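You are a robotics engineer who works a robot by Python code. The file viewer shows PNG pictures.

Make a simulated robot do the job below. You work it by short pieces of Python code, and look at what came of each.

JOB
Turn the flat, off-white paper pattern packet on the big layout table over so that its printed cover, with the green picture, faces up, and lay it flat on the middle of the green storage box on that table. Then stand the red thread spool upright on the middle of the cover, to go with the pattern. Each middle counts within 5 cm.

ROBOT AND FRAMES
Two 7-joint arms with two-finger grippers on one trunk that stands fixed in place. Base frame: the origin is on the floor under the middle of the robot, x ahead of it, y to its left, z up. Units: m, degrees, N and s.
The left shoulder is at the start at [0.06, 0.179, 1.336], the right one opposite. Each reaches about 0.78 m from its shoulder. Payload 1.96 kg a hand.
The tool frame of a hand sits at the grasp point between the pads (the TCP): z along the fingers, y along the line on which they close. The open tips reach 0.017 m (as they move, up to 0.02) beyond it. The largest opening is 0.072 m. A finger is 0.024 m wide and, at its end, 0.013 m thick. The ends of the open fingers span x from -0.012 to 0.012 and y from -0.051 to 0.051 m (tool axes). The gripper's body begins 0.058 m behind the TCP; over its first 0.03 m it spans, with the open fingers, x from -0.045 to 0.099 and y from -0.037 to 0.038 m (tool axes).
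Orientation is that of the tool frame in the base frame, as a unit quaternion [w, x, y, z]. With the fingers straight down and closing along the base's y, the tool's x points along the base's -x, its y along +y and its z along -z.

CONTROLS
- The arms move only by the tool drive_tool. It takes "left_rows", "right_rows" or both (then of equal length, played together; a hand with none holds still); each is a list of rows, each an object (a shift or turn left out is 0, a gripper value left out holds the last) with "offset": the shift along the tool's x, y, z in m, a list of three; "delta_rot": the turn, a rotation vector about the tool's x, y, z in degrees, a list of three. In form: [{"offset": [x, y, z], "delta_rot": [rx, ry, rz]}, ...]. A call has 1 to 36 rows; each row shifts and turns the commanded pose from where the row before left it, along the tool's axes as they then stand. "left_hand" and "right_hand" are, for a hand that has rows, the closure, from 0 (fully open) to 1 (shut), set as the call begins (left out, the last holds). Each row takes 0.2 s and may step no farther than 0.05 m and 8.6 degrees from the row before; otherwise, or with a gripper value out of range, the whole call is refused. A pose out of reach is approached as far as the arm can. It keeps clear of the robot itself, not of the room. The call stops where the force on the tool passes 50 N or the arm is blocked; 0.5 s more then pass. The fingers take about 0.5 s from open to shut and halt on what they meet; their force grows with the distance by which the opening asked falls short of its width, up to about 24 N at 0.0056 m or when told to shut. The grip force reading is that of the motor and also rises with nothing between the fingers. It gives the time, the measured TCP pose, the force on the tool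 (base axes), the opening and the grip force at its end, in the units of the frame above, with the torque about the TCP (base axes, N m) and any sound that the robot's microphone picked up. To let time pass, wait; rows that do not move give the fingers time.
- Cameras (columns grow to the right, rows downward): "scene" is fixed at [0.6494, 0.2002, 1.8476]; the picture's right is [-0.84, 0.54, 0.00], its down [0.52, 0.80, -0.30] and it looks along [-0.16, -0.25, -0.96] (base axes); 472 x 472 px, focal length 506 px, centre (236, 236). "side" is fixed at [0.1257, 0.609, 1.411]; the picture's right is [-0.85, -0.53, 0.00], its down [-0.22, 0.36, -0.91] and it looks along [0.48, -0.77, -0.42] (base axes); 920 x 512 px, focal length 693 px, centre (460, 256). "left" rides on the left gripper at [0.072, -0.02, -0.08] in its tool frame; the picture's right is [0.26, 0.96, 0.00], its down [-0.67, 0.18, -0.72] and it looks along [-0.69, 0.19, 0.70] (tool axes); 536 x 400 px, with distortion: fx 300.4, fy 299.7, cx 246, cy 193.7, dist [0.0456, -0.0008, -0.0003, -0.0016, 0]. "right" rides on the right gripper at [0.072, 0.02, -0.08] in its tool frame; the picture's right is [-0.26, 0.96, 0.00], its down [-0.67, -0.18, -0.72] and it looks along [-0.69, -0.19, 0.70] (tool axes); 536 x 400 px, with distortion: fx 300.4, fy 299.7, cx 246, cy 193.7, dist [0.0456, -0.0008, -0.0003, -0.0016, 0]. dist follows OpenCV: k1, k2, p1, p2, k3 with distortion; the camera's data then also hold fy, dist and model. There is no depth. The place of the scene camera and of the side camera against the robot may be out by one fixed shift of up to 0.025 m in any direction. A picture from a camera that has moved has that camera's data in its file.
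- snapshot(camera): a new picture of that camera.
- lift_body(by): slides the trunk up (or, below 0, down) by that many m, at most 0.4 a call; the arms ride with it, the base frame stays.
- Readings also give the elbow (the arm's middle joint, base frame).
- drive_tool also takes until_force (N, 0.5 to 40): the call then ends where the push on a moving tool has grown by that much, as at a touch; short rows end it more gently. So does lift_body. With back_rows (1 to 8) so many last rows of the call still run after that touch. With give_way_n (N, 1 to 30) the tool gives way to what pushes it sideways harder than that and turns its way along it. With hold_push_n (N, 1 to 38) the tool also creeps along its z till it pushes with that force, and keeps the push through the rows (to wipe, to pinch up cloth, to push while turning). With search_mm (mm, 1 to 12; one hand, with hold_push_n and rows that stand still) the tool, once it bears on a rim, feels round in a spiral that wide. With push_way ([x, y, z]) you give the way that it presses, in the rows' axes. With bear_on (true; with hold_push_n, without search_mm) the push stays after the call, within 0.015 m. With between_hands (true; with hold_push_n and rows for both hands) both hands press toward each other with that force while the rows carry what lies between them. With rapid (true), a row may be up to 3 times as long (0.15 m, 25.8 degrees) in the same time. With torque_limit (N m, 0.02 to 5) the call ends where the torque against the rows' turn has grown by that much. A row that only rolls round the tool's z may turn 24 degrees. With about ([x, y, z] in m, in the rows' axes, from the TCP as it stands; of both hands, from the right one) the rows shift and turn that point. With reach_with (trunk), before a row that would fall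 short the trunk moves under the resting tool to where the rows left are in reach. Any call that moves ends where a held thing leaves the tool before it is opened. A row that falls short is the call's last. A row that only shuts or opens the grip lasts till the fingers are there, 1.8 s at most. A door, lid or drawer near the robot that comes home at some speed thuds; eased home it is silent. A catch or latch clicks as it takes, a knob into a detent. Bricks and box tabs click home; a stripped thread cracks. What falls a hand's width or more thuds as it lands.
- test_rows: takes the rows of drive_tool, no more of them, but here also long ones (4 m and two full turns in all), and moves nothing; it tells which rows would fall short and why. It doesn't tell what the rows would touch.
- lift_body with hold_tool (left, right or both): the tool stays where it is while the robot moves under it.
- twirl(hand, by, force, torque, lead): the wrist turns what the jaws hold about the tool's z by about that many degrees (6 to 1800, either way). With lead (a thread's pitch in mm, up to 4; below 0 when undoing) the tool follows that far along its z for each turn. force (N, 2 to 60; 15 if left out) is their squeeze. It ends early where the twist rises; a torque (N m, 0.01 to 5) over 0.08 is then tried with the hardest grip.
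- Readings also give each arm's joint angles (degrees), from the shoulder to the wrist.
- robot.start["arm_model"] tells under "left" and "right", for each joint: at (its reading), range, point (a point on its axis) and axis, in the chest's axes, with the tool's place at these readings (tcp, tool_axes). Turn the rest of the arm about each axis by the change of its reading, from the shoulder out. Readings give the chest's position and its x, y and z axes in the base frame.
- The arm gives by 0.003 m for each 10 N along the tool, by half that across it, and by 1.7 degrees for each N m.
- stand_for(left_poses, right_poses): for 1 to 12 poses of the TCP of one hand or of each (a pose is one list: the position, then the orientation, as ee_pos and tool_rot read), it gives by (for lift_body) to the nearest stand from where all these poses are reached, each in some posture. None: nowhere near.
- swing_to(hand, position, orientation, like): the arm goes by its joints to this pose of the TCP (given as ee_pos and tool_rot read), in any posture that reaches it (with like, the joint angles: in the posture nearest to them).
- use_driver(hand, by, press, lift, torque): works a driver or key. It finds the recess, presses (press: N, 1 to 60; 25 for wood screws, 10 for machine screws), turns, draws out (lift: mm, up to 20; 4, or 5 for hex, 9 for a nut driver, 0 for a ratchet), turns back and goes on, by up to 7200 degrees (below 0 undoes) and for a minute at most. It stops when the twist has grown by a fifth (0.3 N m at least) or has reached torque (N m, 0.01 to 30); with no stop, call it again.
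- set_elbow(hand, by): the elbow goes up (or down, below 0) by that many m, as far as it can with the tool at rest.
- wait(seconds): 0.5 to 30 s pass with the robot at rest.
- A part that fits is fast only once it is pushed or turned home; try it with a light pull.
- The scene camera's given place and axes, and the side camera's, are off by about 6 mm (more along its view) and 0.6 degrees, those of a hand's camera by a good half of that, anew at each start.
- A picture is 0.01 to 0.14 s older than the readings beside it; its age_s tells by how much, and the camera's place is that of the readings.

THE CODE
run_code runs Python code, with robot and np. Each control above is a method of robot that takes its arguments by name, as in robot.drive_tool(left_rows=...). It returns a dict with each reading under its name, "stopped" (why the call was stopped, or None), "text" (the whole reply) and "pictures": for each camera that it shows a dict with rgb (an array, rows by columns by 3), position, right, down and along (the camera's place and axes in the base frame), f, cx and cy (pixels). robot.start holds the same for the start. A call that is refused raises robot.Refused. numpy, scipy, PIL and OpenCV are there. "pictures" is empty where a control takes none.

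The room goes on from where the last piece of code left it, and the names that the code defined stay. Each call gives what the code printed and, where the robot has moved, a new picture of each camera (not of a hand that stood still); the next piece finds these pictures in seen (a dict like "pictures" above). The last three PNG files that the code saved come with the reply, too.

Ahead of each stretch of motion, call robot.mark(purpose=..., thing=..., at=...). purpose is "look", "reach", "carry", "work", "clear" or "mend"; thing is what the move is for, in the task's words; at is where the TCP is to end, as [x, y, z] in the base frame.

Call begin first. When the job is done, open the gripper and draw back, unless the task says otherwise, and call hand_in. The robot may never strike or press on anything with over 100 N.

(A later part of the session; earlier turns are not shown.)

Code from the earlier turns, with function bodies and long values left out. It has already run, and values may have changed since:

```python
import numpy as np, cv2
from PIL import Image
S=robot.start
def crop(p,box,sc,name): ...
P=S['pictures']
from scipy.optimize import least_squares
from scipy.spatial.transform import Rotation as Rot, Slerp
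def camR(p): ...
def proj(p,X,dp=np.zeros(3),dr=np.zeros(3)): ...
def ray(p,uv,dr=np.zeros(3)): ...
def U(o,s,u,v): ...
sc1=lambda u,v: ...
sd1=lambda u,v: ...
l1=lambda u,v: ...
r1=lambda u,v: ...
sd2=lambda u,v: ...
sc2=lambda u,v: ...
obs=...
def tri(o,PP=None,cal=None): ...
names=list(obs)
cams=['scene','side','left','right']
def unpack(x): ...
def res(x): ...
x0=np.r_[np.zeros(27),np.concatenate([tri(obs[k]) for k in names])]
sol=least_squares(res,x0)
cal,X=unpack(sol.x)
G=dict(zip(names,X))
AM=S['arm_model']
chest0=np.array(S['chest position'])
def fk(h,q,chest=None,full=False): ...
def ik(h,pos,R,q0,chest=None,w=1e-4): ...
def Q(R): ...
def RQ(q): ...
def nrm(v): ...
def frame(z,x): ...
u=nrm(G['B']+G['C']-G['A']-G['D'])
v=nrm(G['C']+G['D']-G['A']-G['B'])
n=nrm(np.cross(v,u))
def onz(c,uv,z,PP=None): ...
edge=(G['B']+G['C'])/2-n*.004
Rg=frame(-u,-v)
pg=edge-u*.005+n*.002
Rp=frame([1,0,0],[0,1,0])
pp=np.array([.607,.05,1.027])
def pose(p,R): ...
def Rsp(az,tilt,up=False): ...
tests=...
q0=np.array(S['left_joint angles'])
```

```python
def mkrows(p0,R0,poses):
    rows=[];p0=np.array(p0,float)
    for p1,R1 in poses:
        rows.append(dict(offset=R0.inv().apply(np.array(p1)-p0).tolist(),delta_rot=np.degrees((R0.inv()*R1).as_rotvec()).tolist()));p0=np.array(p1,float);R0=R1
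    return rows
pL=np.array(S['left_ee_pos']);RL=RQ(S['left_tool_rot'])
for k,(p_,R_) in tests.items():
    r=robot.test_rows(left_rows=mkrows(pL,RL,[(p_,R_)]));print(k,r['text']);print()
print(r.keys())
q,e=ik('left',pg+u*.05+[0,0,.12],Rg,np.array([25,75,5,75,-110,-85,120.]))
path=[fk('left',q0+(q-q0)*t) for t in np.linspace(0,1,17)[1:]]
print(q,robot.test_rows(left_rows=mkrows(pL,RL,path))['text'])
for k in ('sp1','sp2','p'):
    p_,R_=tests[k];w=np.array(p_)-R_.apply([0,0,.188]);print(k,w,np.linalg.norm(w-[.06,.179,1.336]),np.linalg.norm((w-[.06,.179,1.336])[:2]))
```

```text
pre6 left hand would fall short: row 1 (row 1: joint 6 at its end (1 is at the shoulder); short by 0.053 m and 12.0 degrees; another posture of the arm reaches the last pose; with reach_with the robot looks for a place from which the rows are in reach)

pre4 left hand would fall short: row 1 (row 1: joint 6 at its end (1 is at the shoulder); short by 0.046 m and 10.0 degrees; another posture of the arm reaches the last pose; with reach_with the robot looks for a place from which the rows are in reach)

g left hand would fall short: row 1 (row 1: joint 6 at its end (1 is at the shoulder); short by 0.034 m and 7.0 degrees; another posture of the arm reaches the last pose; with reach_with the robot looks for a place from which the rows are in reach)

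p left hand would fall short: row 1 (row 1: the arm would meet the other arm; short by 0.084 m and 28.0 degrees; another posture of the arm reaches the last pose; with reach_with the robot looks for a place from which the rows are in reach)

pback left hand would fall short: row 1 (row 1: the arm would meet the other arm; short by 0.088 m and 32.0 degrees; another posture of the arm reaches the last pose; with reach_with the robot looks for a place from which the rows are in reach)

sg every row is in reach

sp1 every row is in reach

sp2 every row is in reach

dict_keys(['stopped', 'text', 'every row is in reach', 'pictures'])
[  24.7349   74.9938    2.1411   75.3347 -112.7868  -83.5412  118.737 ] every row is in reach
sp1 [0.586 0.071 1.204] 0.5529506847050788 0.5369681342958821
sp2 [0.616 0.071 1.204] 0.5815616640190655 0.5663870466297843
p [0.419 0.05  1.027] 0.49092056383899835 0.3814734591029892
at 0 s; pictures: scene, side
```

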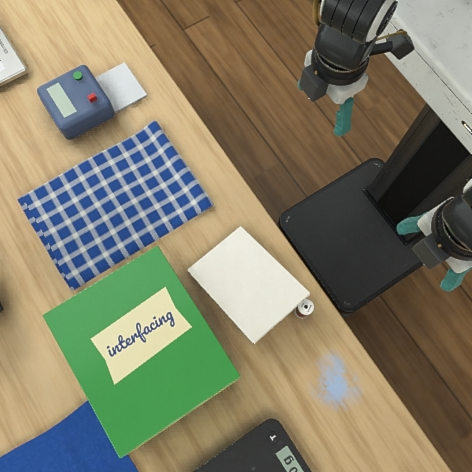

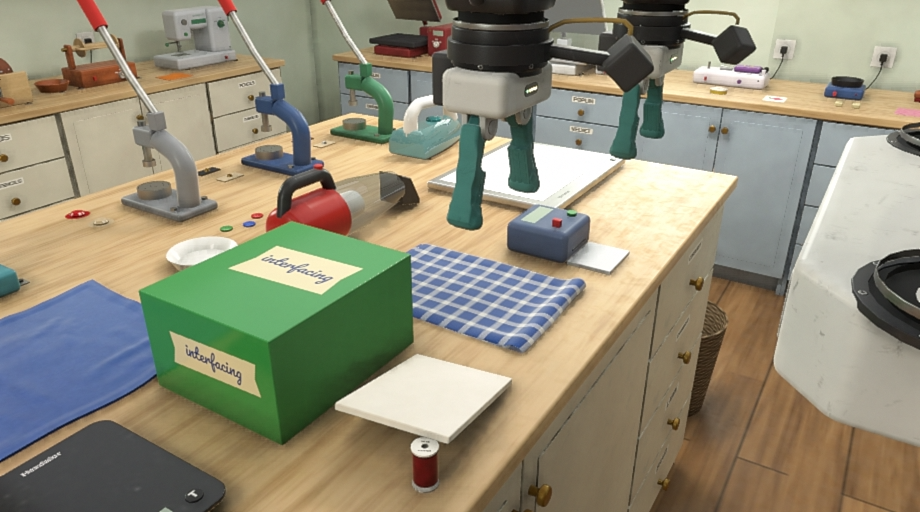

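```python
pR=np.array(S['right_ee_pos']);RR=RQ(S['right_tool_rot'])
pR2=np.array([.31,-.22,1.24])
ppre=pg+u*.055
qpre,e=ik('left',ppre,Rg,np.array([25,95,5,45,-110,-85,120.]));print(qpre,e)
def bez(Pts,t):
    Pts=[np.array(a,float) for a in Pts]
    while len(Pts)>1:Pts=[a*(1-t)+b*t for a,b in zip(Pts,Pts[1:])]
    return Pts[0]
def reach(t): return bez([pL,[.56,.24,1.22],[.55,.25,1.08],ppre+[0,.03,.05],ppre],t), fk('left',q0+(qpre-q0)*t)[1]
# flip: geodesic, packet hanging down in the middle
d=(Rp*Rg.inv()).as_rotvec();ang=np.linalg.norm(d);ax=d/ang
if (Rot.from_rotvec(d/2)*Rg).apply([0,0,1])[2]>0: ax=-ax;ang=2*np.pi-ang
print(ax,np.degrees(ang))
plift=np.array([.50,.15,1.10])
def flip(t): return bez([plift,[.50,.15,1.22],[.56,.08,1.25],pp+[0,0,.05]],t),Rot.from_rotvec(ax*ang*t)*Rg
path=[reach(t) for t in np.linspace(0,1,13)[1:]]+[(pg,Rg),(plift,Rg)]+[flip(t) for t in np.linspace(0,1,13)[1:]]+[(pp,Rp),(pp-[.04,0,0],Rp)]
rp=[(pR+(pR2-pR)*min(1,(i+1)/12),RR) for i in range(len(path))]
print(robot.test_rows(left_rows=mkrows(pL,RL,path),right_rows=mkrows(pR,RR,rp))['text'])
def track(path,q,p0,R0,ch=None,h='left',sub=4):
    out=[]
    for p_,R_ in path:
        for s in np.linspace(0,1,sub+1)[1:]:
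            q,e=ik(h,p0+(p_-p0)*s,Rot.from_rotvec((R_*R0.inv()).as_rotvec()*s)*R0,q,ch)
        p0,R0=p_,R_;out.append((q,e))
    return out
for (p_,R_),(q,e) in zip(path,track(path,q0,pL,RL)): print(p_.round(3),R_.apply([0,0,1]).round(2),q.round(0),round(e,3))
```

```text
[  24.4879  102.9498    1.4367   43.7848 -113.2526  -85.776   121.7108] 7.096223570733689e-06
[ 0.7479 -0.6571 -0.0946] 169.94875312807443
every row is in reach
[0.415 0.203 1.234] [ 0.17  0.11 -0.98] [ -0.   7.  -1. 125. -10.  39.  12.] 0.0
[0.459 0.215 1.213] [ 0.34  0.18 -0.92] [ -5.  13.  -5. 124. -23.  24.  28.] 0.0
[0.49  0.224 1.188] [ 0.5   0.2  -0.84] [-19.  21. -22. 124. -34.   7.  44.] 0.0
[0.51  0.229 1.159] [ 0.64  0.15 -0.76] [-29.  32. -35. 125. -27. -14.  45.] 0.0
[0.521 0.231 1.129] [ 0.74  0.06 -0.67] [-25.  42. -33. 125. -23. -32.  45.] 0.0
[0.525 0.23  1.098] [ 0.8  -0.08 -0.59] [-17.  50. -29. 122. -27. -49.  48.] 0.0
[0.524 0.226 1.068] [ 0.81 -0.25 -0.53] [ -9.  58. -26. 117. -34. -61.  52.] 0.0
[0.52 0.22 1.04] [ 0.76 -0.43 -0.48] [ -2.  66. -23. 109. -45. -70.  59.] 0.0
[0.514 0.213 1.014] [ 0.66 -0.61 -0.43] [  2.  74. -23.  99. -57. -77.  69.] 0.0
[0.508 0.203 0.991] [ 0.52 -0.76 -0.39] [  5.  83. -23.  86. -68. -83.  82.] 0.0
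[0.503 0.193 0.97 ] [ 0.33 -0.88 -0.33] [  8.  92. -23.  69. -77. -89.  98.] 0.0
[0.501 0.183 0.952] [ 0.13 -0.96 -0.26] [ 12. 105. -25.  44. -84. -96. 120.] 0.0
[0.508 0.13  0.938] [ 0.13 -0.96 -0.26] [  6. 106. -21.  45. -81. -91. 120.] 0.0
[0.5  0.15 1.1 ] [ 0.13 -0.96 -0.26] [  -0.   72.  -27.   84.  -86. -100.  116.] 0.0
[0.501 0.149 1.128] [ 0.16 -0.9  -0.4 ] [ -6.  63. -32.  93. -88. -93. 107.] 0.0
[0.505 0.145 1.152] [ 0.21 -0.82 -0.53] [-13.  55. -36. 100. -88. -85.  99.] 0.0
[0.51  0.139 1.171] [ 0.29 -0.72 -0.64] [-20.  48. -41. 106. -88. -75.  92.] 0.0
[0.517 0.131 1.186] [ 0.38 -0.6  -0.7 ] [-28.  42. -44. 111. -87. -64.  84.] 0.0
[0.526 0.121 1.195] [ 0.49 -0.48 -0.73] [-36.  38. -47. 114. -83. -52.  74.] 0.0
[0.536 0.111 1.198] [ 0.6  -0.35 -0.72] [-43.  36. -49. 117. -73. -41.  59.] 0.0
[0.547 0.1   1.196] [ 0.7  -0.24 -0.67] [-52.  40. -52. 119. -55. -35.  40.] 0.0
[0.558 0.089 1.187] [ 0.8  -0.14 -0.58] [-62.  52. -59. 119. -33. -36.  24.] 0.0
[0.57  0.078 1.17 ] [ 0.88 -0.07 -0.46] [-70.  68. -63. 117. -13. -38.  14.] 0.0
[0.583 0.068 1.147] [ 0.95 -0.01 -0.32] [-76.  87. -65. 112.   8. -36.   6.] 0.0
[0.595 0.058 1.116] [ 0.99  0.01 -0.16] [-80. 108. -69. 104.  31. -29.  -3.] 0.0
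[0.607 0.05  1.077] [1. 0. 0.] [-84. 135. -80.  90.  72. -16. -27.] 0.0
[0.607 0.05  1.027] [1. 0. 0.] [-79. 134. -75.  80.  93. -22. -51.] 0.0
[0.567 0.05  1.027] [1. 0. 0.] [-91. 134. -67.  90.  92. -22. -48.] 0.0
at 0 s; pictures: scene, side
```

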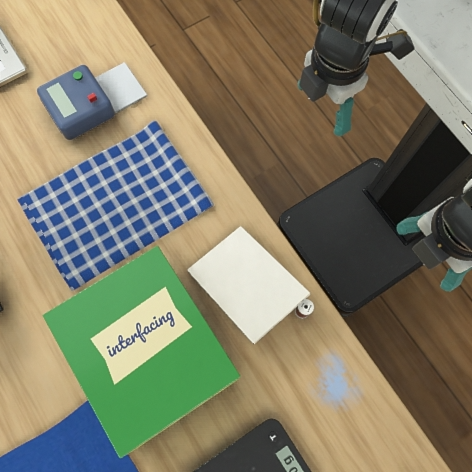

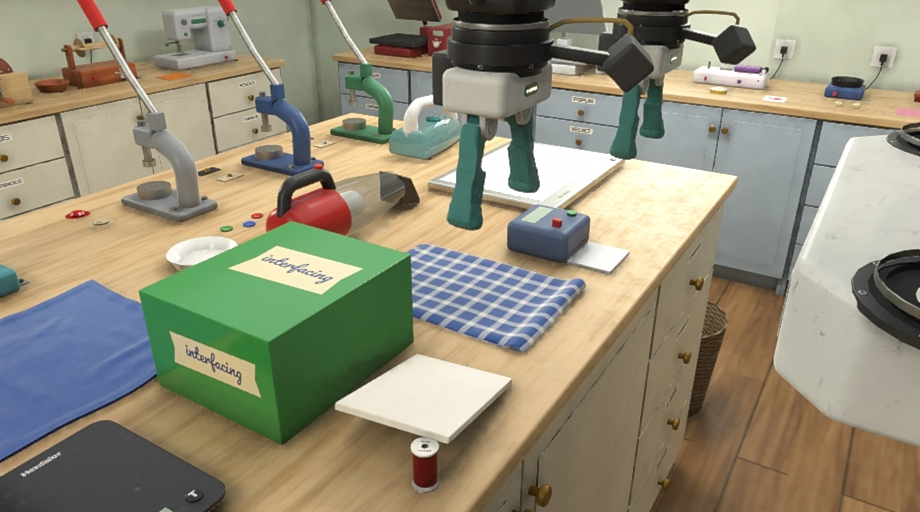

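```python
def sm(t): t=np.clip(t,0,1);return t*t*(3-2*t)
def reach(t):
    q=q0+(qpre-q0)*t
    q[4]=qpre[4]*np.clip((t-.2)/.8,0,1)**1.4
    q[5]=q0[5]+(qpre[5]-q0[5])*(1-(1-t)**1.3)
    q[0]=q0[0]+(qpre[0]-q0[0])*t**2
    return bez([pL,[.58,.21,1.24],[.58,.24,1.12],ppre+[0,.03,.07],ppre],t), fk('left',q)[1]
def resample(f,dl=.03,da=7.,ease=True,N=400):
    ts=np.linspace(0,1,N);ps=[f(t) for t in ts]
    c=np.r_[0,np.cumsum([max(np.linalg.norm(b[0]-a[0])/dl,np.degrees((a[1].inv()*b[1]).magnitude())/da) for a,b in zip(ps,ps[1:])])]
    k=int(np.ceil(c[-1]))
    w=np.r_[.35,.7,np.ones(max(k-2,0)),.65,.3] if ease else np.ones(k)
    s=np.cumsum(w)/w.sum()*c[-1]
    return [f(t) for t in np.interp(s,c,ts)]
ZT=.884;ZB=1.0222
def sph(gap=.036):
    L=[([0,s*(gap/2+.007),z],.012) for s in(-1,1) for z in(.007,-.015,-.04)]
    L+=[([0,0,z],.046) for z in(-.09,-.12,-.15,-.19)]+[([.083,-.022,-.09],.026)]
    return L
def dbox(p,c,h,R=None):
    d=p-c
    if R is not None:d=R.T@d
    d=np.abs(d)-h;return np.linalg.norm(np.maximum(d,0))+min(d.max(),0)
boxc=np.array([.738,.0503,(ZT+ZB)/2]);boxh=np.array([.1088,.1285,(ZB-ZT)/2])
pkc=(G['A']+G['B']+G['C']+G['D'])/4-n*.004
def clear(p,R,L):
    o=dict(table=9,box=9,spool=9,pk=9,scale=9)
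    for c,r in L:
        x=p+R.apply(c)
        o['table']=min(o['table'],x[2]-ZT-r);o['box']=min(o['box'],dbox(x,boxc,boxh)-r)
        o['spool']=min(o['spool'],dbox(x,G['sp']-[0,0,.024],np.array([.015,.015,.024]))-r)
        o['pk']=min(o['pk'],dbox(x,pkc,np.array([.069,.1,.004]),np.c_[v,u,n])-r)
        o['scale']=min(o['scale'],dbox(x,np.array([.71,.35,.895]),np.array([.11,.09,.015]))-r)
    return {k:round(float(a),3) for k,a in o.items()}
path=resample(reach,.035,7.8);print(len(path))
for (p_,R_),(q,e) in zip(path,track(path,q0,pL,RL,sub=2)): print(p_.round(3),q.round(0),clear(p_,R_,sph()))
print(clear(pg,Rg,sph()))
rp=[(pR+(pR2-pR)*sm((i+1)/14),RR) for i in range(len(path))]
print(robot.test_rows(left_rows=mkrows(pL,RL,path+[(pg,Rg)]),right_rows=mkrows(pR,RR,rp+rp[-1:]))['text'])
```

```text
24
[0.367 0.189 1.247] [  2.   0.  -0. 129.   0.  48.  -0.] {'table': 0.344, 'box': 0.328, 'spool': 0.305, 'pk': 0.297, 'scale': 0.395}
[0.389 0.191 1.245] [  2.   2.  -0. 127.   0.  44.   3.] {'table': 0.342, 'box': 0.309, 'spool': 0.298, 'pk': 0.291, 'scale': 0.381}
[0.418 0.195 1.241] [  2.   5.  -1. 126.   0.  37.   7.] {'table': 0.337, 'box': 0.284, 'spool': 0.292, 'pk': 0.286, 'scale': 0.363}
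[0.443 0.198 1.235] [  2.   8.  -1. 125.   1.  29.  11.] {'table': 0.331, 'box': 0.262, 'spool': 0.287, 'pk': 0.281, 'scale': 0.345}
[0.465 0.202 1.228] [  2.  10.  -2. 125.   3.  21.  14.] {'table': 0.323, 'box': 0.242, 'spool': 0.281, 'pk': 0.276, 'scale': 0.328}
[0.484 0.205 1.22 ] [  3.  13.  -1. 125.   6.  12.  15.] {'table': 0.313, 'box': 0.225, 'spool': 0.273, 'pk': 0.269, 'scale': 0.312}
[0.501 0.208 1.208] [  6.  17.   2. 126.   9.   1.  16.] {'table': 0.3, 'box': 0.207, 'spool': 0.263, 'pk': 0.261, 'scale': 0.294}
[0.517 0.212 1.194] [ 12.  22.   8. 126.   6. -12.  20.] {'table': 0.285, 'box': 0.189, 'spool': 0.251, 'pk': 0.247, 'scale': 0.274}
[0.528 0.215 1.178] [ 16.  28.  12. 127.   1. -25.  24.] {'table': 0.267, 'box': 0.172, 'spool': 0.231, 'pk': 0.223, 'scale': 0.253}
[0.536 0.217 1.16 ] [ 20.  35.  14. 126.  -6. -38.  28.] {'table': 0.248, 'box': 0.153, 'spool': 0.201, 'pk': 0.194, 'scale': 0.232}
[0.541 0.219 1.139] [ 24.  43.  14. 124. -15. -50.  31.] {'table': 0.22, 'box': 0.134, 'spool': 0.172, 'pk': 0.166, 'scale': 0.209}
[0.541 0.219 1.119] [ 27.  52.  14. 121. -26. -59.  35.] {'table': 0.192, 'box': 0.117, 'spool': 0.145, 'pk': 0.14, 'scale': 0.188}
[0.539 0.218 1.098] [ 29.  59.  12. 116. -37. -65.  39.] {'table': 0.168, 'box': 0.103, 'spool': 0.121, 'pk': 0.119, 'scale': 0.168}
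[0.535 0.217 1.078] [ 31.  65.  11. 110. -49. -69.  45.] {'table': 0.146, 'box': 0.094, 'spool': 0.103, 'pk': 0.104, 'scale': 0.15}
[0.53  0.214 1.06 ] [ 31.  71.   8. 104. -59. -71.  52.] {'table': 0.128, 'box': 0.089, 'spool': 0.091, 'pk': 0.096, 'scale': 0.134}
[0.525 0.211 1.042] [ 31.  75.   6.  97. -68. -74.  59.] {'table': 0.114, 'box': 0.089, 'spool': 0.085, 'pk': 0.093, 'scale': 0.122}
[0.519 0.208 1.026] [ 30.  80.   4.  90. -76. -76.  67.] {'table': 0.103, 'box': 0.092, 'spool': 0.084, 'pk': 0.086, 'scale': 0.113}
[0.514 0.204 1.012] [ 28.  83.   2.  83. -82. -78.  76.] {'table': 0.093, 'box': 0.096, 'spool': 0.081, 'pk': 0.073, 'scale': 0.108}
[0.51  0.2   0.998] [ 27.  87.  -0.  76. -88. -81.  84.] {'table': 0.078, 'box': 0.1, 'spool': 0.066, 'pk': 0.061, 'scale': 0.106}
[0.506 0.196 0.985] [ 25.  91.  -2.  69. -92. -83.  93.] {'table': 0.065, 'box': 0.104, 'spool': 0.052, 'pk': 0.051, 'scale': 0.106}
[0.503 0.192 0.973] [ 23.  95.  -4.  61. -96. -85. 102.] {'table': 0.052, 'box': 0.109, 'spool': 0.041, 'pk': 0.043, 'scale': 0.103}
[0.502 0.187 0.962] [  21.   99.   -6.   53. -100.  -88.  111.] {'table': 0.04, 'box': 0.113, 'spool': 0.032, 'pk': 0.038, 'scale': 0.092}
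[0.501 0.184 0.955] [  20.  102.   -8.   47. -101.  -89.  117.] {'table': 0.033, 'box': 0.115, 'spool': 0.028, 'pk': 0.035, 'scale': 0.085}
[0.501 0.183 0.952] [  20.  103.   -8.   44. -102.  -90.  120.] {'table': 0.03, 'box': 0.114, 'spool': 0.027, 'pk': 0.035, 'scale': 0.082}
{'table': 0.016, 'box': 0.092, 'spool': 0.02, 'pk': 0.007, 'scale': 0.077}
every row is in reach
at 0 s; pictures: scene, side
```

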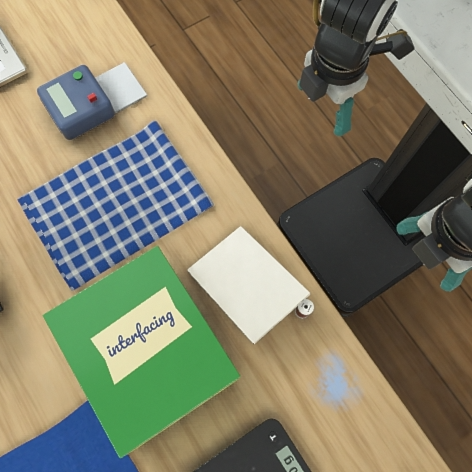

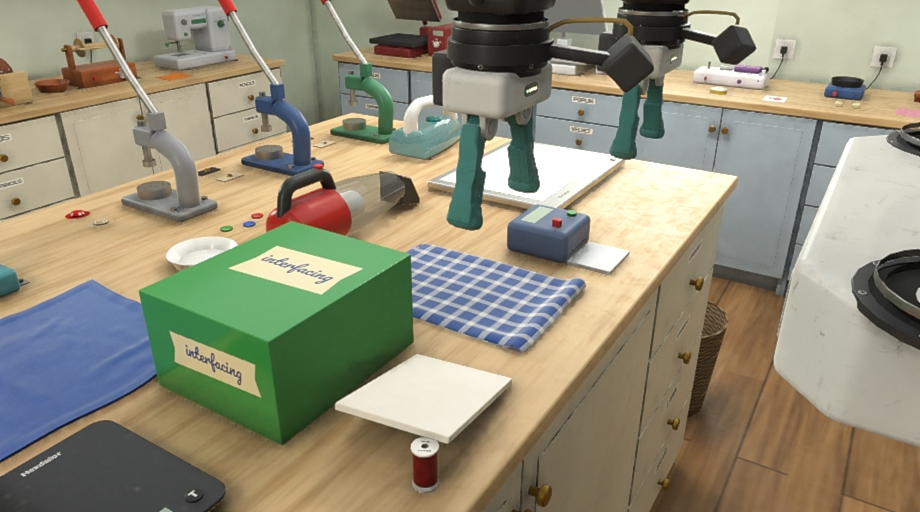

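```python
robot.mark(purpose="reach",thing="paper pattern packet",at=[float(a) for a in pg])
r=robot.drive_tool(left_rows=mkrows(pL,RL,path),right_rows=mkrows(pR,RR,rp),left_hand=0.5)
print(r['text'])
def cur(r,h='left'): return np.array(r[h+'_ee_pos']),RQ(r[h+'_tool_rot'])
p_,R_=cur(r);print(p_-ppre,np.degrees((R_*Rg.inv()).as_rotvec()))
```

```text
time: 5.9
left_ee_pos: [0.5025, 0.1821, 0.9524]
left_tool_rot: [0.043, -0.05, 0.791, -0.608]
left_contact_force: [0.0, 0.1, -0.1]
left_wrist_torque: [0.0, -0.02, -0.03]
left_finger_gap: 0.0358
left_grip_force: 0.0
left_joint angles: [22.0, 101.9, -3.4, 45.4, -107.5, -87.4, 120.4]
left_elbow: [0.3018, 0.2761, 1.245]
right_ee_pos: [0.3089, -0.2191, 1.2402]
right_tool_rot: [-0.001, 0.0, 1.0, 0.0]
right_contact_force: [-0.6, -0.3, -0.8]
right_wrist_torque: [-0.01, 0.01, 0.01]
right_finger_gap: 0.0721
right_grip_force: 0.0
right_joint angles: [13.7, -9.0, 3.9, 139.8, 0.8, 49.1, -10.4]
right_elbow: [0.0525, -0.1755, 1.6076]
left joints allow a turn about the tool's z of: [300.0, -50.0]
right joints allow a turn about the tool's z of: [190.0, -160.0]
trunk travel left (down, up): [-0.881, 0.109]
chest position: [0.0018, 0.0002, 1.3348]
chest axes: [[1.0, 0.0, -0.0015], [0.0, 1.0, -0.0004], [0.0015, 0.0004, 1.0]]
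[ 0.0013 -0.001   0.0003] [0.0947 0.0052 0.211 ]
at 6 s; pictures: scene, right, left, side
```

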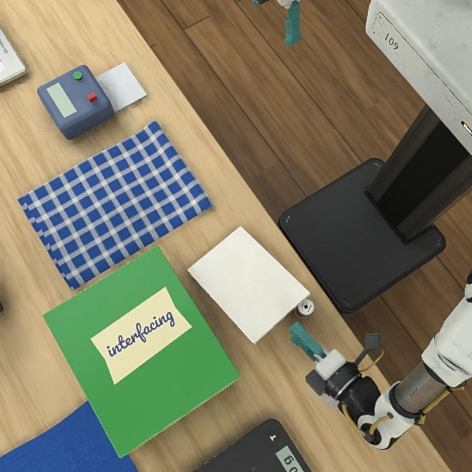

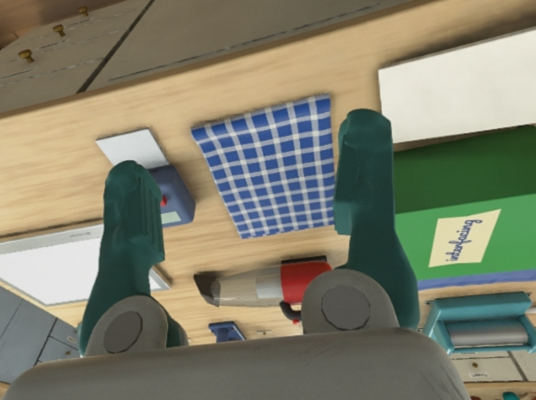

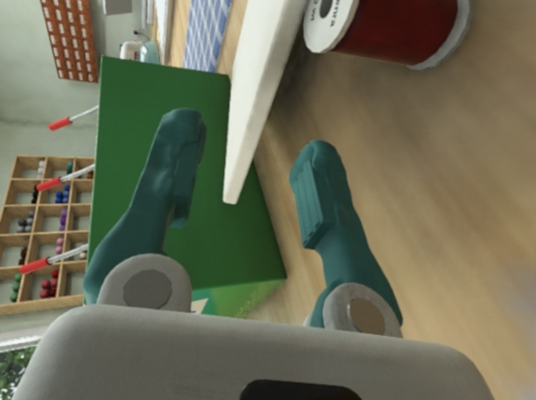

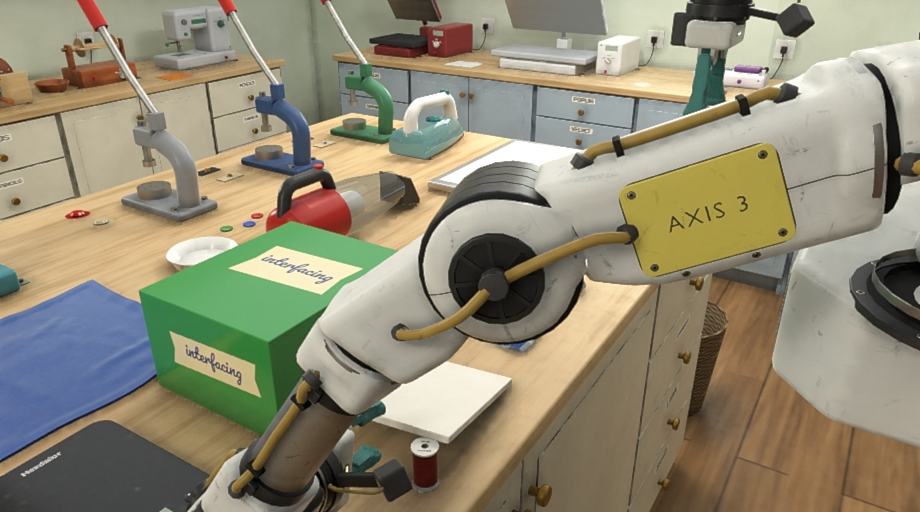

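```python
P1=dict(seen)
from PIL import ImageDraw
def overlay(p,segs,box,sc,name,c=(np.zeros(3),np.zeros(3)),pts=()):
    im=Image.fromarray(p['rgb']).crop(box);im=im.resize((im.width*sc,im.height*sc),Image.BICUBIC);d=ImageDraw.Draw(im)
    for a,b in segs:
        uv=(proj(p,np.linspace(a,b,20),*c)-box[:2])*sc;d.line([tuple(x) for x in uv],fill=(255,0,255),width=1)
    for a in pts:
        x,y=((proj(p,a,*c)-box[:2])*sc)[0];d.ellipse([x-3,y-3,x+3,y+3],outline=(0,255,255))
    im.save(name)
t=n*.0075
segs=[(G['B'],G['C']),(G['C'],G['D']),(G['B']-t,G['C']-t),(G['bNL'],G['bNLb']),(G['bNR'],G['bNRb']),(G['bNR'],G['bNL']),(G['bNRb'],G['bNLb'])]
circ=lambda c,r:[c+r*np.array([np.cos(a),np.sin(a),0]) for a in np.linspace(0,2*np.pi,24)]
overlay(P1['left'],segs,(80,0,500,330),3,'a.png',pts=[G['sp'],p_]+circ(G['sp'],.015)+circ(np.r_[G['sp'][:2],ZT],.015))
```

```text
at 6 s; pictures: a.png
```

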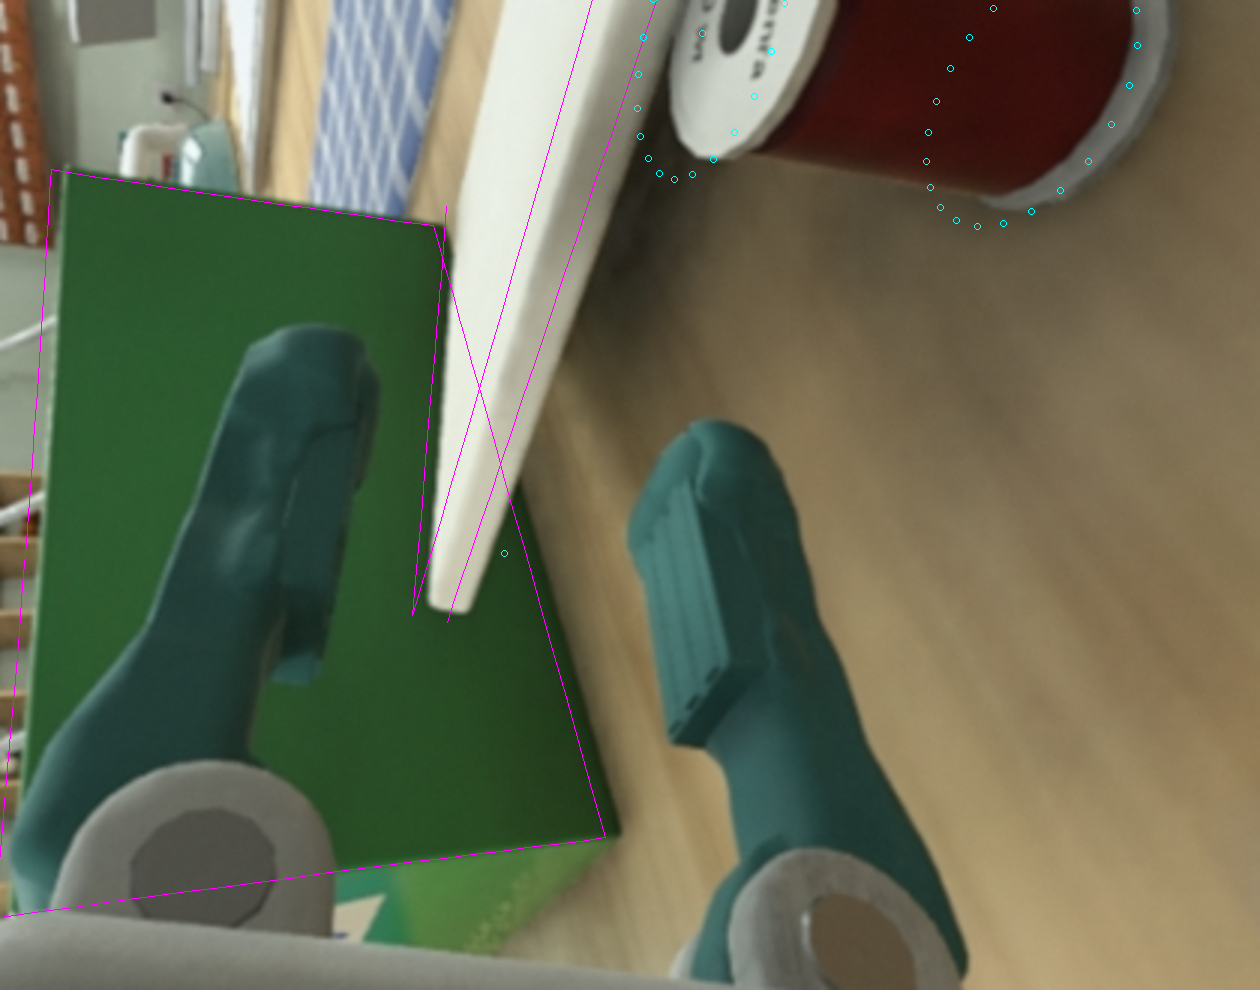

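```python
l2=lambda u_,v_:U((80,0),3,u_,v_)
views={k:(P[k],k) for k in cams};views['left1']=(P1['left'],'left');views['right1']=(P1['right'],'right')
obs['C']['left1']=l2(427,607);obs['sp']['left1']=l2(738,10);obs['bNR']['left1']=l2(66,167);obs['bNRb']['left1']=l2(446,225);obs['bNLb']['left1']=l2(621,834)
obs['Cb']=dict(left1=l2(469,614),side=sd1(127,399));obs['A']['right1']=(378.5,69.5)
def vcal(p,c): # errors given in camera frame
    R=camR(p);return R.T@c[0],R.T@c[1]
def bundle():
    names=list(obs)
    def unpack(x):
        cal={}
        for i,c in enumerate(cams):
            w=x[3+6*i:9+6*i]; cal[c]=(w[:3]+(camR(P[c])@x[:3] if i<2 else 0),w[3:])
        return cal,dict(zip(names,x[27:].reshape(-1,3)))
    def res(x):
        cal,D=unpack(x);r=[x[:3]/0.013]
        for i,c in enumerate(cams):
            w=x[3+6*i:9+6*i];s=1 if i<2 else .55
            r+=[w[:3]/(0.004*s),w[3:]/(np.radians(.4)*s)]
        for k in names:
            for c,uv in obs[k].items():
                p,cn=views[c];r.append((proj(p,D[k],*vcal(p,cal[cn]))[0]-uv)/0.6)
        z=np.array([D[k][2] for k in ['bNR','bNL','bFL','bFR','lab1','lab2','lab3','lab4']]); r.append((z-z.mean())/0.0005)
        r.append((D['bNR']-D['bNRb'])[:2]/0.0005);r.append((D['bNL']-D['bNLb'])[:2]/0.0005);r.append([(D['bNRb']-D['bNLb'])[2]/0.0005])
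        # finger pivots are symmetric in the tool frame
        a=R1t.inv().apply(D['pv1']-p1t);b=R1t.inv().apply(D['pv2']-p1t);r.append((a-b*[1,-1,1])/.0002)
        return np.concatenate(r)
    X0=[G.get(k,G['C']) if not k.startswith('pv') else p1t+R1t.apply([.012,.02*(1 if k=='pv2' else -1),-.05]) for k in names]
    sol=least_squares(res,np.r_[np.zeros(27),np.concatenate(X0)],x_scale=.01);print(sol.cost);return unpack(sol.x)
p1t,R1t=cur(r)
obs['pv1']=dict(left1=l2(203,872));obs['pv2']=dict(left1=l2(860,948))
CAL,G2=bundle()
for c in CAL:print(c,CAL[c][0],np.degrees(CAL[c][1]))
for k in G2:print(k,G2[k],G2[k]-G.get(k,G2[k]))
print(R1t.inv().apply(G2['pv1']-p1t))
u=nrm(G2['B']+G2['C']-G2['A']-G2['D']);v=nrm(G2['C']+G2['D']-G2['A']-G2['B']);n=nrm(np.cross(v,u));print(u,v,n,(G2['C']-G2['Cb'])@n)
t=n*.008;g=G2
segs=[(g['B'],g['C']),(g['C'],g['D']),(g['A'],g['D']),(g['B']-t,g['C']-t),(g['bNL'],g['bNLb']),(g['bNR'],g['bNRb']),(g['bNR'],g['bNL']),(g['bNRb'],g['bNLb'])]
overlay(P1['left'],segs,(80,0,500,330),3,'a.png',vcal(P1['left'],CAL['left']),pts=[g['sp'],p1t]+circ(g['sp'],.015)+circ(np.r_[g['sp'][:2],g['bNLb'][2]],.015))
```

```text
13.789889423347725
scene [-0.0072 -0.0068 -0.0032] [-0.0626 -0.4936 -0.2571]
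side [ 0.0009 -0.0077  0.0069] [0.4185 0.0211 0.0405]
left [-0.002   0.0003  0.0012] [-0.2472  0.1448  0.0111]
right [-0.0007 -0.0025  0.0003] [-0.1866 -0.0185  0.2003]
A [ 0.4632 -0.0673  0.8877] [-0.0013 -0.0016 -0.0018]
B [0.4378 0.1238 0.9397] [-0.0012 -0.0015 -0.0013]
C [0.5744 0.1422 0.9407] [-0.0016 -0.0017 -0.0008]
D [ 0.5992 -0.0487  0.8896] [-0.0013 -0.0016 -0.0017]
sp [0.4568 0.1396 0.9309] [-0.0015 -0.0016 -0.0014]
bNR [ 0.6273 -0.0794  1.0203] [-0.0013 -0.0016 -0.0019]
bNL [0.6284 0.1774 1.0202] [-0.0012 -0.0017 -0.0017]
bFL [0.8451 0.1768 1.0205] [-0.0014 -0.0017 -0.0018]
bFR [ 0.8453 -0.08    1.0205] [-0.0014 -0.0016 -0.0018]
bNRb [ 0.6274 -0.0792  0.8823] [-0.0013 -0.0016 -0.0018]
bNLb [0.6286 0.1774 0.8826] [-0.0012 -0.0017 -0.0016]
lab1 [ 0.6528 -0.0113  1.0208] [-0.0013 -0.0017 -0.0019]
lab2 [0.6506 0.0694 1.0206] [-0.0013 -0.0017 -0.0018]
lab3 [0.801  0.0791 1.0206] [-0.0014 -0.0017 -0.0018]
lab4 [ 0.7988 -0.0045  1.0207] [-0.0014 -0.0017 -0.0019]
Cb [0.574  0.1442 0.9322] [0. 0. 0.]
pv1 [0.4914 0.2194 0.9903] [0. 0. 0.]
pv2 [0.4899 0.2329 0.9384] [0. 0. 0.]
[ 0.0058 -0.0268 -0.0469]
[-0.1257  0.9578  0.2585] [0.9908 0.1349 0.0109] [ 0.0244 -0.2575  0.966 ] 0.008754463554629137
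at 6 s; pictures: a.png
```

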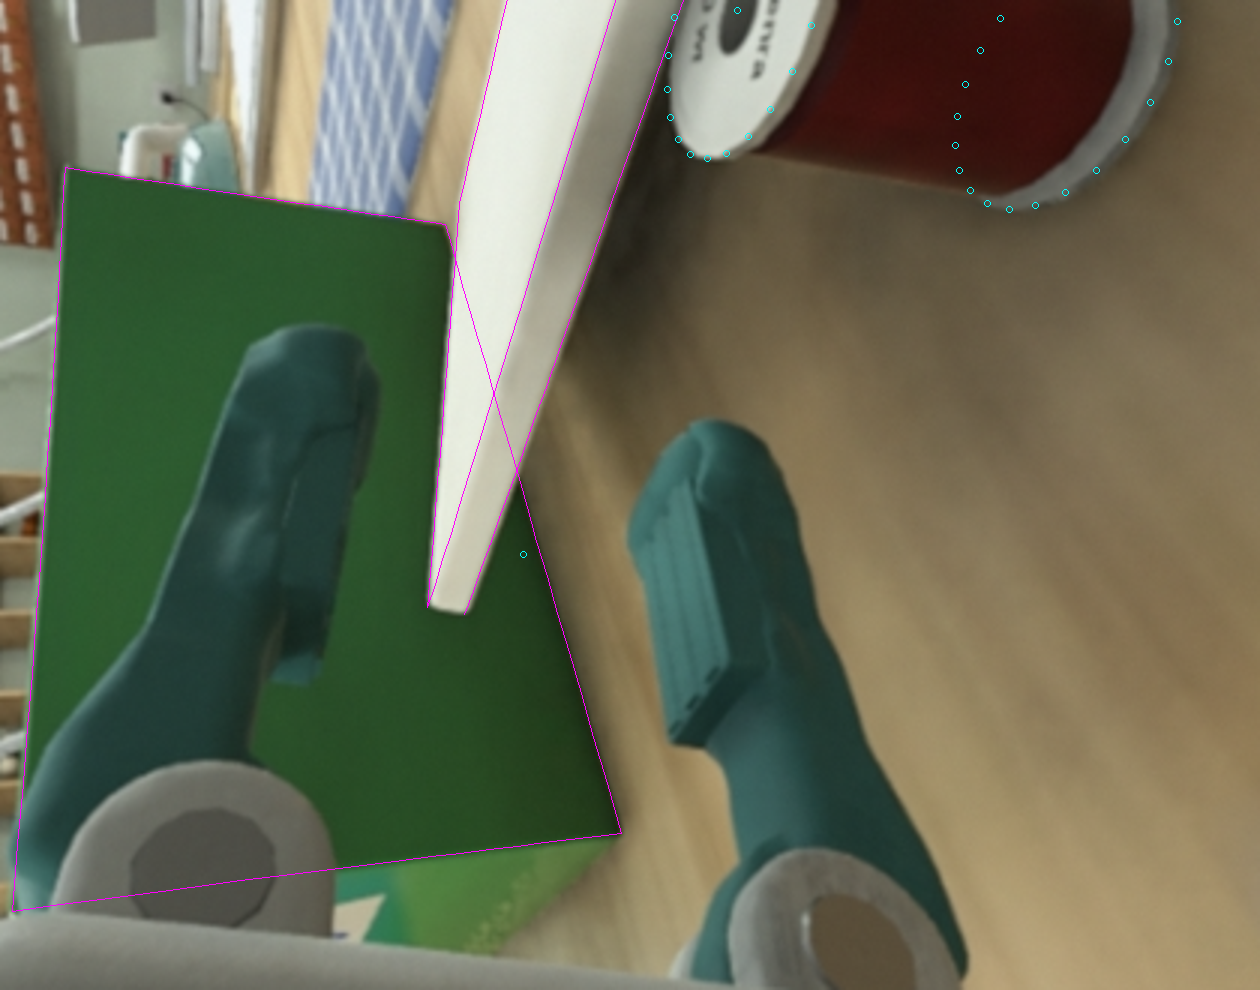

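```python
G=G2;ZT=.8824;ZB=1.0204
edge=(G['B']+G['C'])/2-n*.004
Rg=frame(-u,-v);pg=edge-u*.007+n*.0015
def line(p0,R0,p1,R1,k):
    dr=(R1*R0.inv()).as_rotvec()
    return [(p0+(p1-p0)*s,Rot.from_rotvec(dr*s)*R0) for s in [.5*sm((i+1)/k)+.5*(i+1)/k for i in range(k)]]
p_,R_=cur(r)
robot.mark(purpose="reach",thing="paper pattern packet",at=[float(a) for a in pg])
r=robot.drive_tool(left_rows=mkrows(p_,R_,line(p_,R_,pg,Rg,6)))
def show(r):
    print({k:r[k] for k in r if k.startswith('left') or k in('stopped','time','chest position') or 'sound' in k})
show(r);p_,R_=cur(r);print(Rg.inv().apply(p_-pg),np.degrees((Rg.inv()*R_).as_rotvec()))
crop(r['pictures']['left'],(80,0,500,330),3,'a.png')
```

```text
{'stopped': None, 'time': 7.7, 'left_ee_pos': [0.5069, 0.1264, 0.9362], 'left_tool_rot': [0.042, -0.049, 0.791, -0.608], 'left_contact_force': [0.2, -0.5, -0.5], 'left_wrist_torque': [-0.03, -0.02, 0.0], 'left_finger_gap': 0.0358, 'left_grip_force': 0.0, 'left_joint angles': [16.5, 103.3, -0.8, 47.0, -104.4, -82.1, 119.0], 'left_elbow': [0.3029, 0.2493, 1.241], "left joints allow a turn about the tool's z of": [300.0, -50.0], 'chest position': [0.002, -0.0, 1.3348]}
[ 0.0001 -0.0004  0.0005] [ 0.101  -0.0198 -0.1328]
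Traceback (most recent call last):
  File "code12", line 14, in <module>
    crop(r['pictures']['left'],(80,0,500,330),3,'a.png')
         ~~~~~~~~~~~~~^^^^^^^^
KeyError: 'left'
at 8 s; pictures: scene, left, side
```

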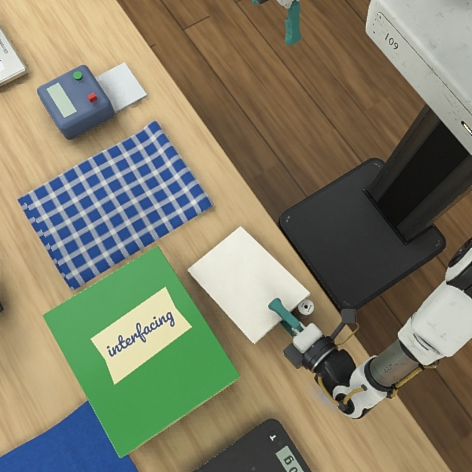

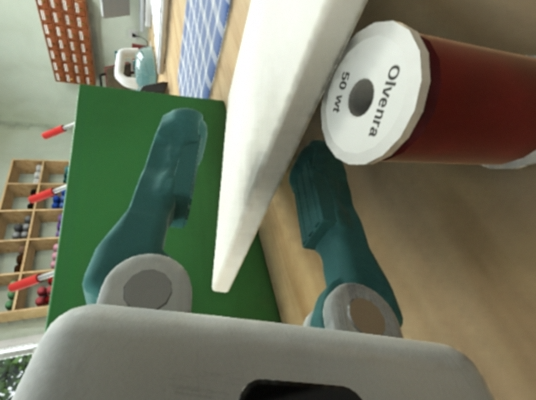

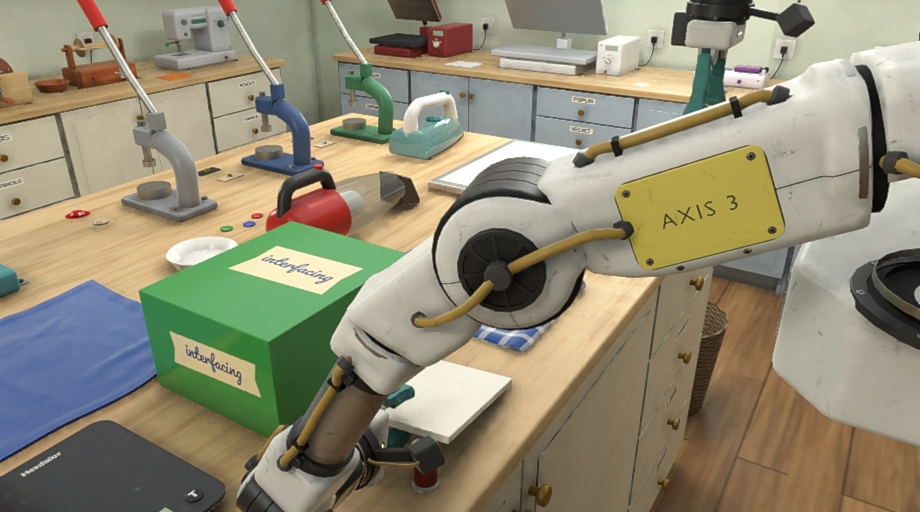

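```python
P2=dict(seen)
Z=dict(offset=[0,0,0],delta_rot=[0,0,0])
r=robot.drive_tool(left_rows=[Z],left_hand=1.0);show(r)
```

```text
{'stopped': None, 'time': 8.8, 'left_ee_pos': [0.5072, 0.1272, 0.9364], 'left_tool_rot': [0.038, -0.047, 0.79, -0.61], 'left_contact_force': [1.1, -0.5, 0.4], 'left_mean force': [0.08, -0.09, -0.03], 'left_wrist_torque': [-0.07, -0.03, 0.01], 'left_finger_gap': 0.0091, 'left_grip_force': 24.4, 'left_joint angles': [16.4, 103.9, -1.0, 45.7, -104.7, -82.7, 119.7], 'left_elbow': [0.3058, 0.2527, 1.2368], "left joints allow a turn about the tool's z of": [300.0, -50.0], 'chest position': [0.002, -0.0, 1.3348]}
at 9 s; pictures: scene, left, side
```

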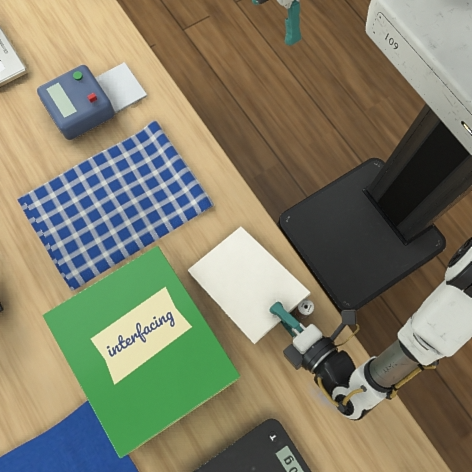

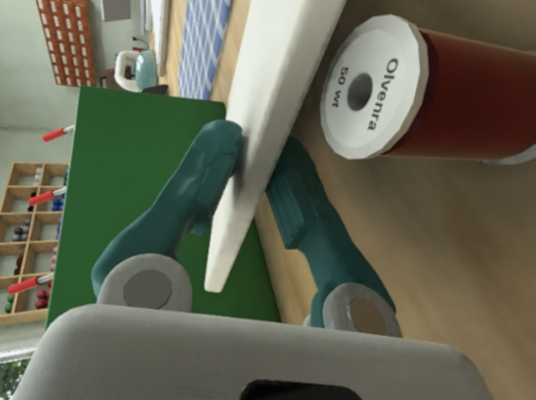

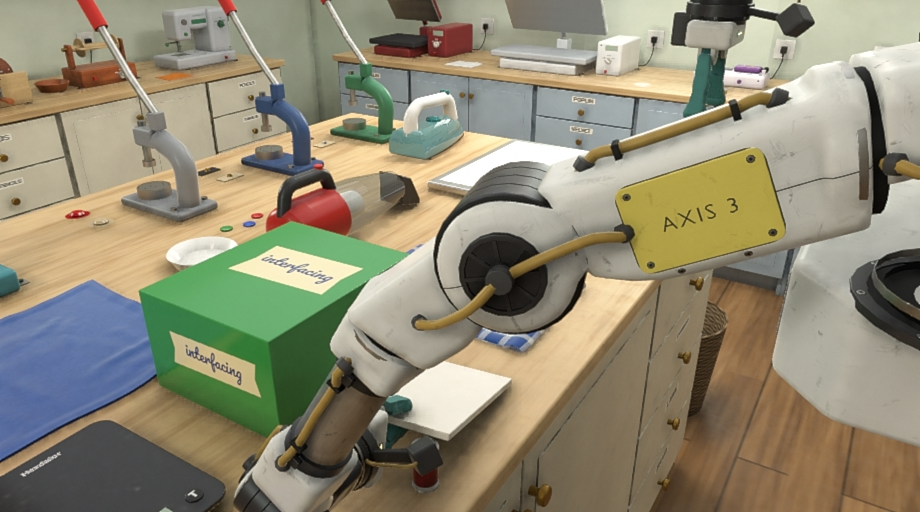

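```python
P3=dict(seen);r3=r
boxc=np.array([.7365,.0487,(ZT+ZB)/2]);boxh=np.array([.1088,.1285,(ZB-ZT)/2])
p_,R_=cur(r);qg=np.array(r['left_joint angles'])
pkpts=np.array([[x,0,z] for x in np.linspace(-.069,.069,5) for z in np.linspace(-.007,.193,9)])
def pkclear(p,R):
    X=p+R.apply(pkpts);return round(min(dbox(x,boxc,boxh) for x in X),3),round(X[:,2].min()-ZT,3)
plift=np.array([.50,.135,1.06])
ql,e=ik('left',plift,Rg,qg);print(ql)
pab=np.array([.604,.049,ZB+.06])
for s0 in ([-5,80,15,90,5,-78,-108],):
    qa,e=ik('left',pab,Rp,np.array(s0,float));print(qa,e)
def mkflip(b6,zc):
    def f(t):
        q=ql+(qa-ql)*t;q[5]+=b6*np.sin(np.pi*t)
        return bez([plift,plift+[0,0,zc],pab+[-.02,.01,zc+.02],pab],t),fk('left',q)[1]
    return f
for b6,zc in((0,.12),(25,.16)):
    path=resample(mkflip(b6,zc),.035,8,ease=False,N=100);print(b6,len(path))
    for i,((a,b),(q,e)) in enumerate(zip(path,track(path,ql,plift,Rg,sub=1))):
        if i%2 or i==len(path)-1:print(a.round(3),b.apply([0,0,1]).round(2),'xz',b.apply([1,0,0])[2].round(2),q.round(0),pkclear(a,b))
    print(robot.test_rows(left_rows=mkrows(p_,R_,[(plift,Rg)]+path+[(pab-[0,0,.055],Rp),(pab-[.04,0,.055],Rp)]))['text'])
```

```text
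[  16.871    74.7012   -1.5333   79.3343 -104.6463  -82.0675  115.099 ]
[  -4.3362   76.7987   17.211    91.4622    8.1608  -80.1347 -108.3048] 2.0148399332123584e-06
0 26
[0.501 0.134 1.084] [ 0.22 -0.96 -0.18] xz -0.27 [  20.   71.    2.   86. -101.  -82.   98.] (np.float64(0.052), np.float64(0.149))
[0.505 0.131 1.106] [ 0.31 -0.94 -0.1 ] xz -0.51 [ 22.  68.   5.  91. -96. -81.  80.] (np.float64(0.091), np.float64(0.169))
[0.51  0.126 1.126] [ 0.4  -0.91 -0.03] xz -0.71 [ 24.  66.   8.  96. -90. -81.  63.] (np.float64(0.098), np.float64(0.189))
[0.518 0.119 1.142] [ 0.5  -0.87  0.04] xz -0.86 [ 25.  65.  11. 100. -83. -81.  45.] (np.float64(0.083), np.float64(0.2))
[0.527 0.111 1.155] [ 0.59 -0.8   0.1 ] xz -0.95 [ 26.  64.  13. 103. -75. -81.  26.] (np.float64(0.087), np.float64(0.206))
[0.537 0.102 1.164] [ 0.67 -0.73  0.14] xz -0.99 [ 24.  63.  15. 106. -66. -81.   8.] (np.float64(0.092), np.float64(0.213))
[0.548 0.092 1.169] [ 0.75 -0.64  0.17] xz -0.97 [ 22.  63.  17. 107. -56. -82. -10.] (np.float64(0.094), np.float64(0.218))
[0.56  0.083 1.168] [ 0.82 -0.54  0.19] xz -0.9 [ 19.  64.  18. 108. -45. -83. -28.] (np.float64(0.093), np.float64(0.222))
[0.571 0.073 1.162] [ 0.88 -0.43  0.18] xz -0.8 [ 14.  65.  18. 107. -34. -84. -45.] (np.float64(0.091), np.float64(0.223))
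[0.581 0.065 1.15 ] [ 0.93 -0.32  0.16] xz -0.65 [  9.  67.  18. 105. -23. -84. -61.] (np.float64(0.088), np.float64(0.222))
[0.591 0.058 1.133] [ 0.97 -0.21  0.12] xz -0.46 [  4.  69.  18. 102. -11. -84. -77.] (np.float64(0.083), np.float64(0.218))
[0.598 0.052 1.109] [ 0.99 -0.1   0.06] xz -0.24 [ -1.  73.  17.  97.  -1. -82. -92.] (np.float64(0.074), np.float64(0.21))
[0.604 0.049 1.08 ] [ 1. -0.  0.] xz -0.0 [  -6.   76.   16.   91.    9.  -80. -107.] (np.float64(0.06), np.float64(0.198))
every row is in reach
25 23
[0.501 0.134 1.092] [ 0.25 -0.93 -0.26] xz -0.28 [ 19.  66.   0.  91. -99. -77.  97.] (np.float64(0.042), np.float64(0.14))
[0.505 0.131 1.123] [ 0.38 -0.88 -0.27] xz -0.52 [ 19.  57.   2. 101. -92. -72.  79.] (np.float64(0.07), np.float64(0.152))
[0.511 0.125 1.15 ] [ 0.5  -0.82 -0.28] xz -0.72 [ 19.  50.   4. 109. -83. -67.  62.] (np.float64(0.067), np.float64(0.164))
[0.521 0.116 1.173] [ 0.6  -0.75 -0.28] xz -0.87 [ 17.  44.   5. 115. -73. -63.  45.] (np.float64(0.046), np.float64(0.176))
[0.533 0.106 1.19 ] [ 0.69 -0.67 -0.28] xz -0.95 [ 13.  40.   5. 118. -62. -60.  27.] (np.float64(0.05), np.float64(0.188))
[0.546 0.094 1.198] [ 0.76 -0.59 -0.26] xz -0.96 [  8.  39.   4. 119. -50. -58.   7.] (np.float64(0.062), np.float64(0.2))
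[0.561 0.082 1.196] [ 0.83 -0.51 -0.22] xz -0.89 [  2.  41.   2. 119. -37. -59. -13.] (np.float64(0.072), np.float64(0.21))
[0.574 0.071 1.184] [ 0.89 -0.42 -0.17] xz -0.76 [ -4.  45.   0. 116. -23. -63. -33.] (np.float64(0.079), np.float64(0.217))
[0.585 0.062 1.163] [ 0.94 -0.32 -0.11] xz -0.58 [-11.  52.  -2. 112.  -9. -68. -51.] (np.float64(0.081), np.float64(0.219))
[0.595 0.055 1.135] [ 0.98 -0.19 -0.06] xz -0.36 [-17.  60.  -3. 106.   4. -72. -67.] (np.float64(0.078), np.float64(0.216))
[0.601 0.05  1.1  ] [ 1.   -0.07 -0.02] xz -0.12 [-22.  70.  -4.  97.  17. -75. -84.] (np.float64(0.068), np.float64(0.206))
[0.604 0.049 1.08 ] [ 1. -0.  0.] xz -0.0 [-24.  75.  -4.  91.  23. -76. -92.] (np.float64(0.06), np.float64(0.198))
every row is in reach
at 9 s; pictures: scene, side
```

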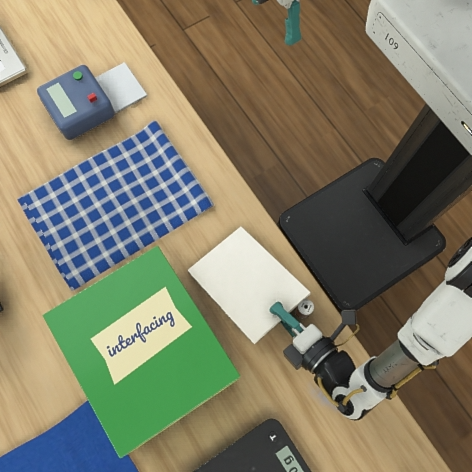

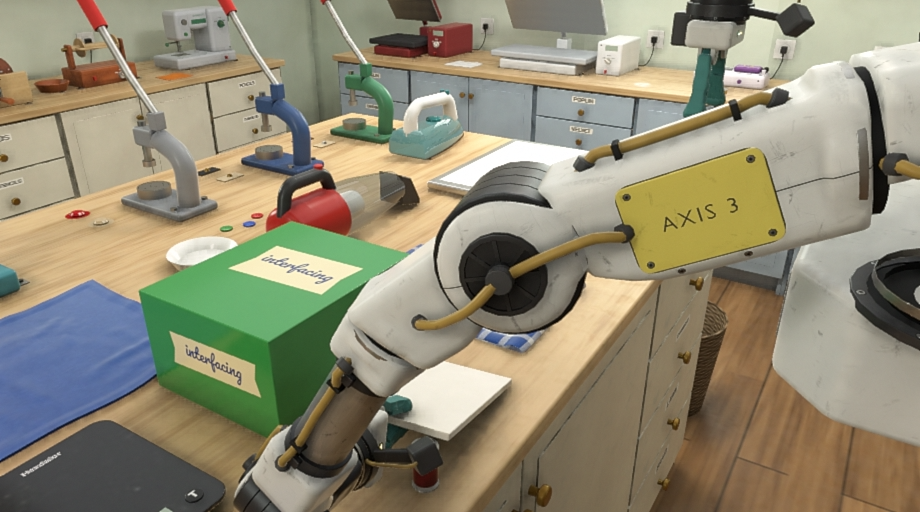

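```python
robot.mark(purpose="carry",thing="paper pattern packet",at=[float(a) for a in plift])
r=robot.drive_tool(left_rows=mkrows(p_,R_,line(p_,R_,plift,Rg,8)));show(r)
```

```text
{'stopped': None, 'time': 10.8, 'left_ee_pos': [0.498, 0.1339, 1.0597], 'left_tool_rot': [0.044, -0.048, 0.793, -0.606], 'left_contact_force': [0.4, -0.3, -0.8], 'left_wrist_torque': [0.08, 0.04, 0.04], 'left_finger_gap': 0.0091, 'left_grip_force': 24.1, 'left_joint angles': [17.8, 73.7, -0.5, 81.1, -105.5, -80.9, 114.2], 'left_elbow': [0.3155, 0.2604, 1.378], "left joints allow a turn about the tool's z of": [310.0, -60.0], 'chest position': [0.0021, -0.0, 1.3344]}
at 11 s; pictures: scene, left, side
```

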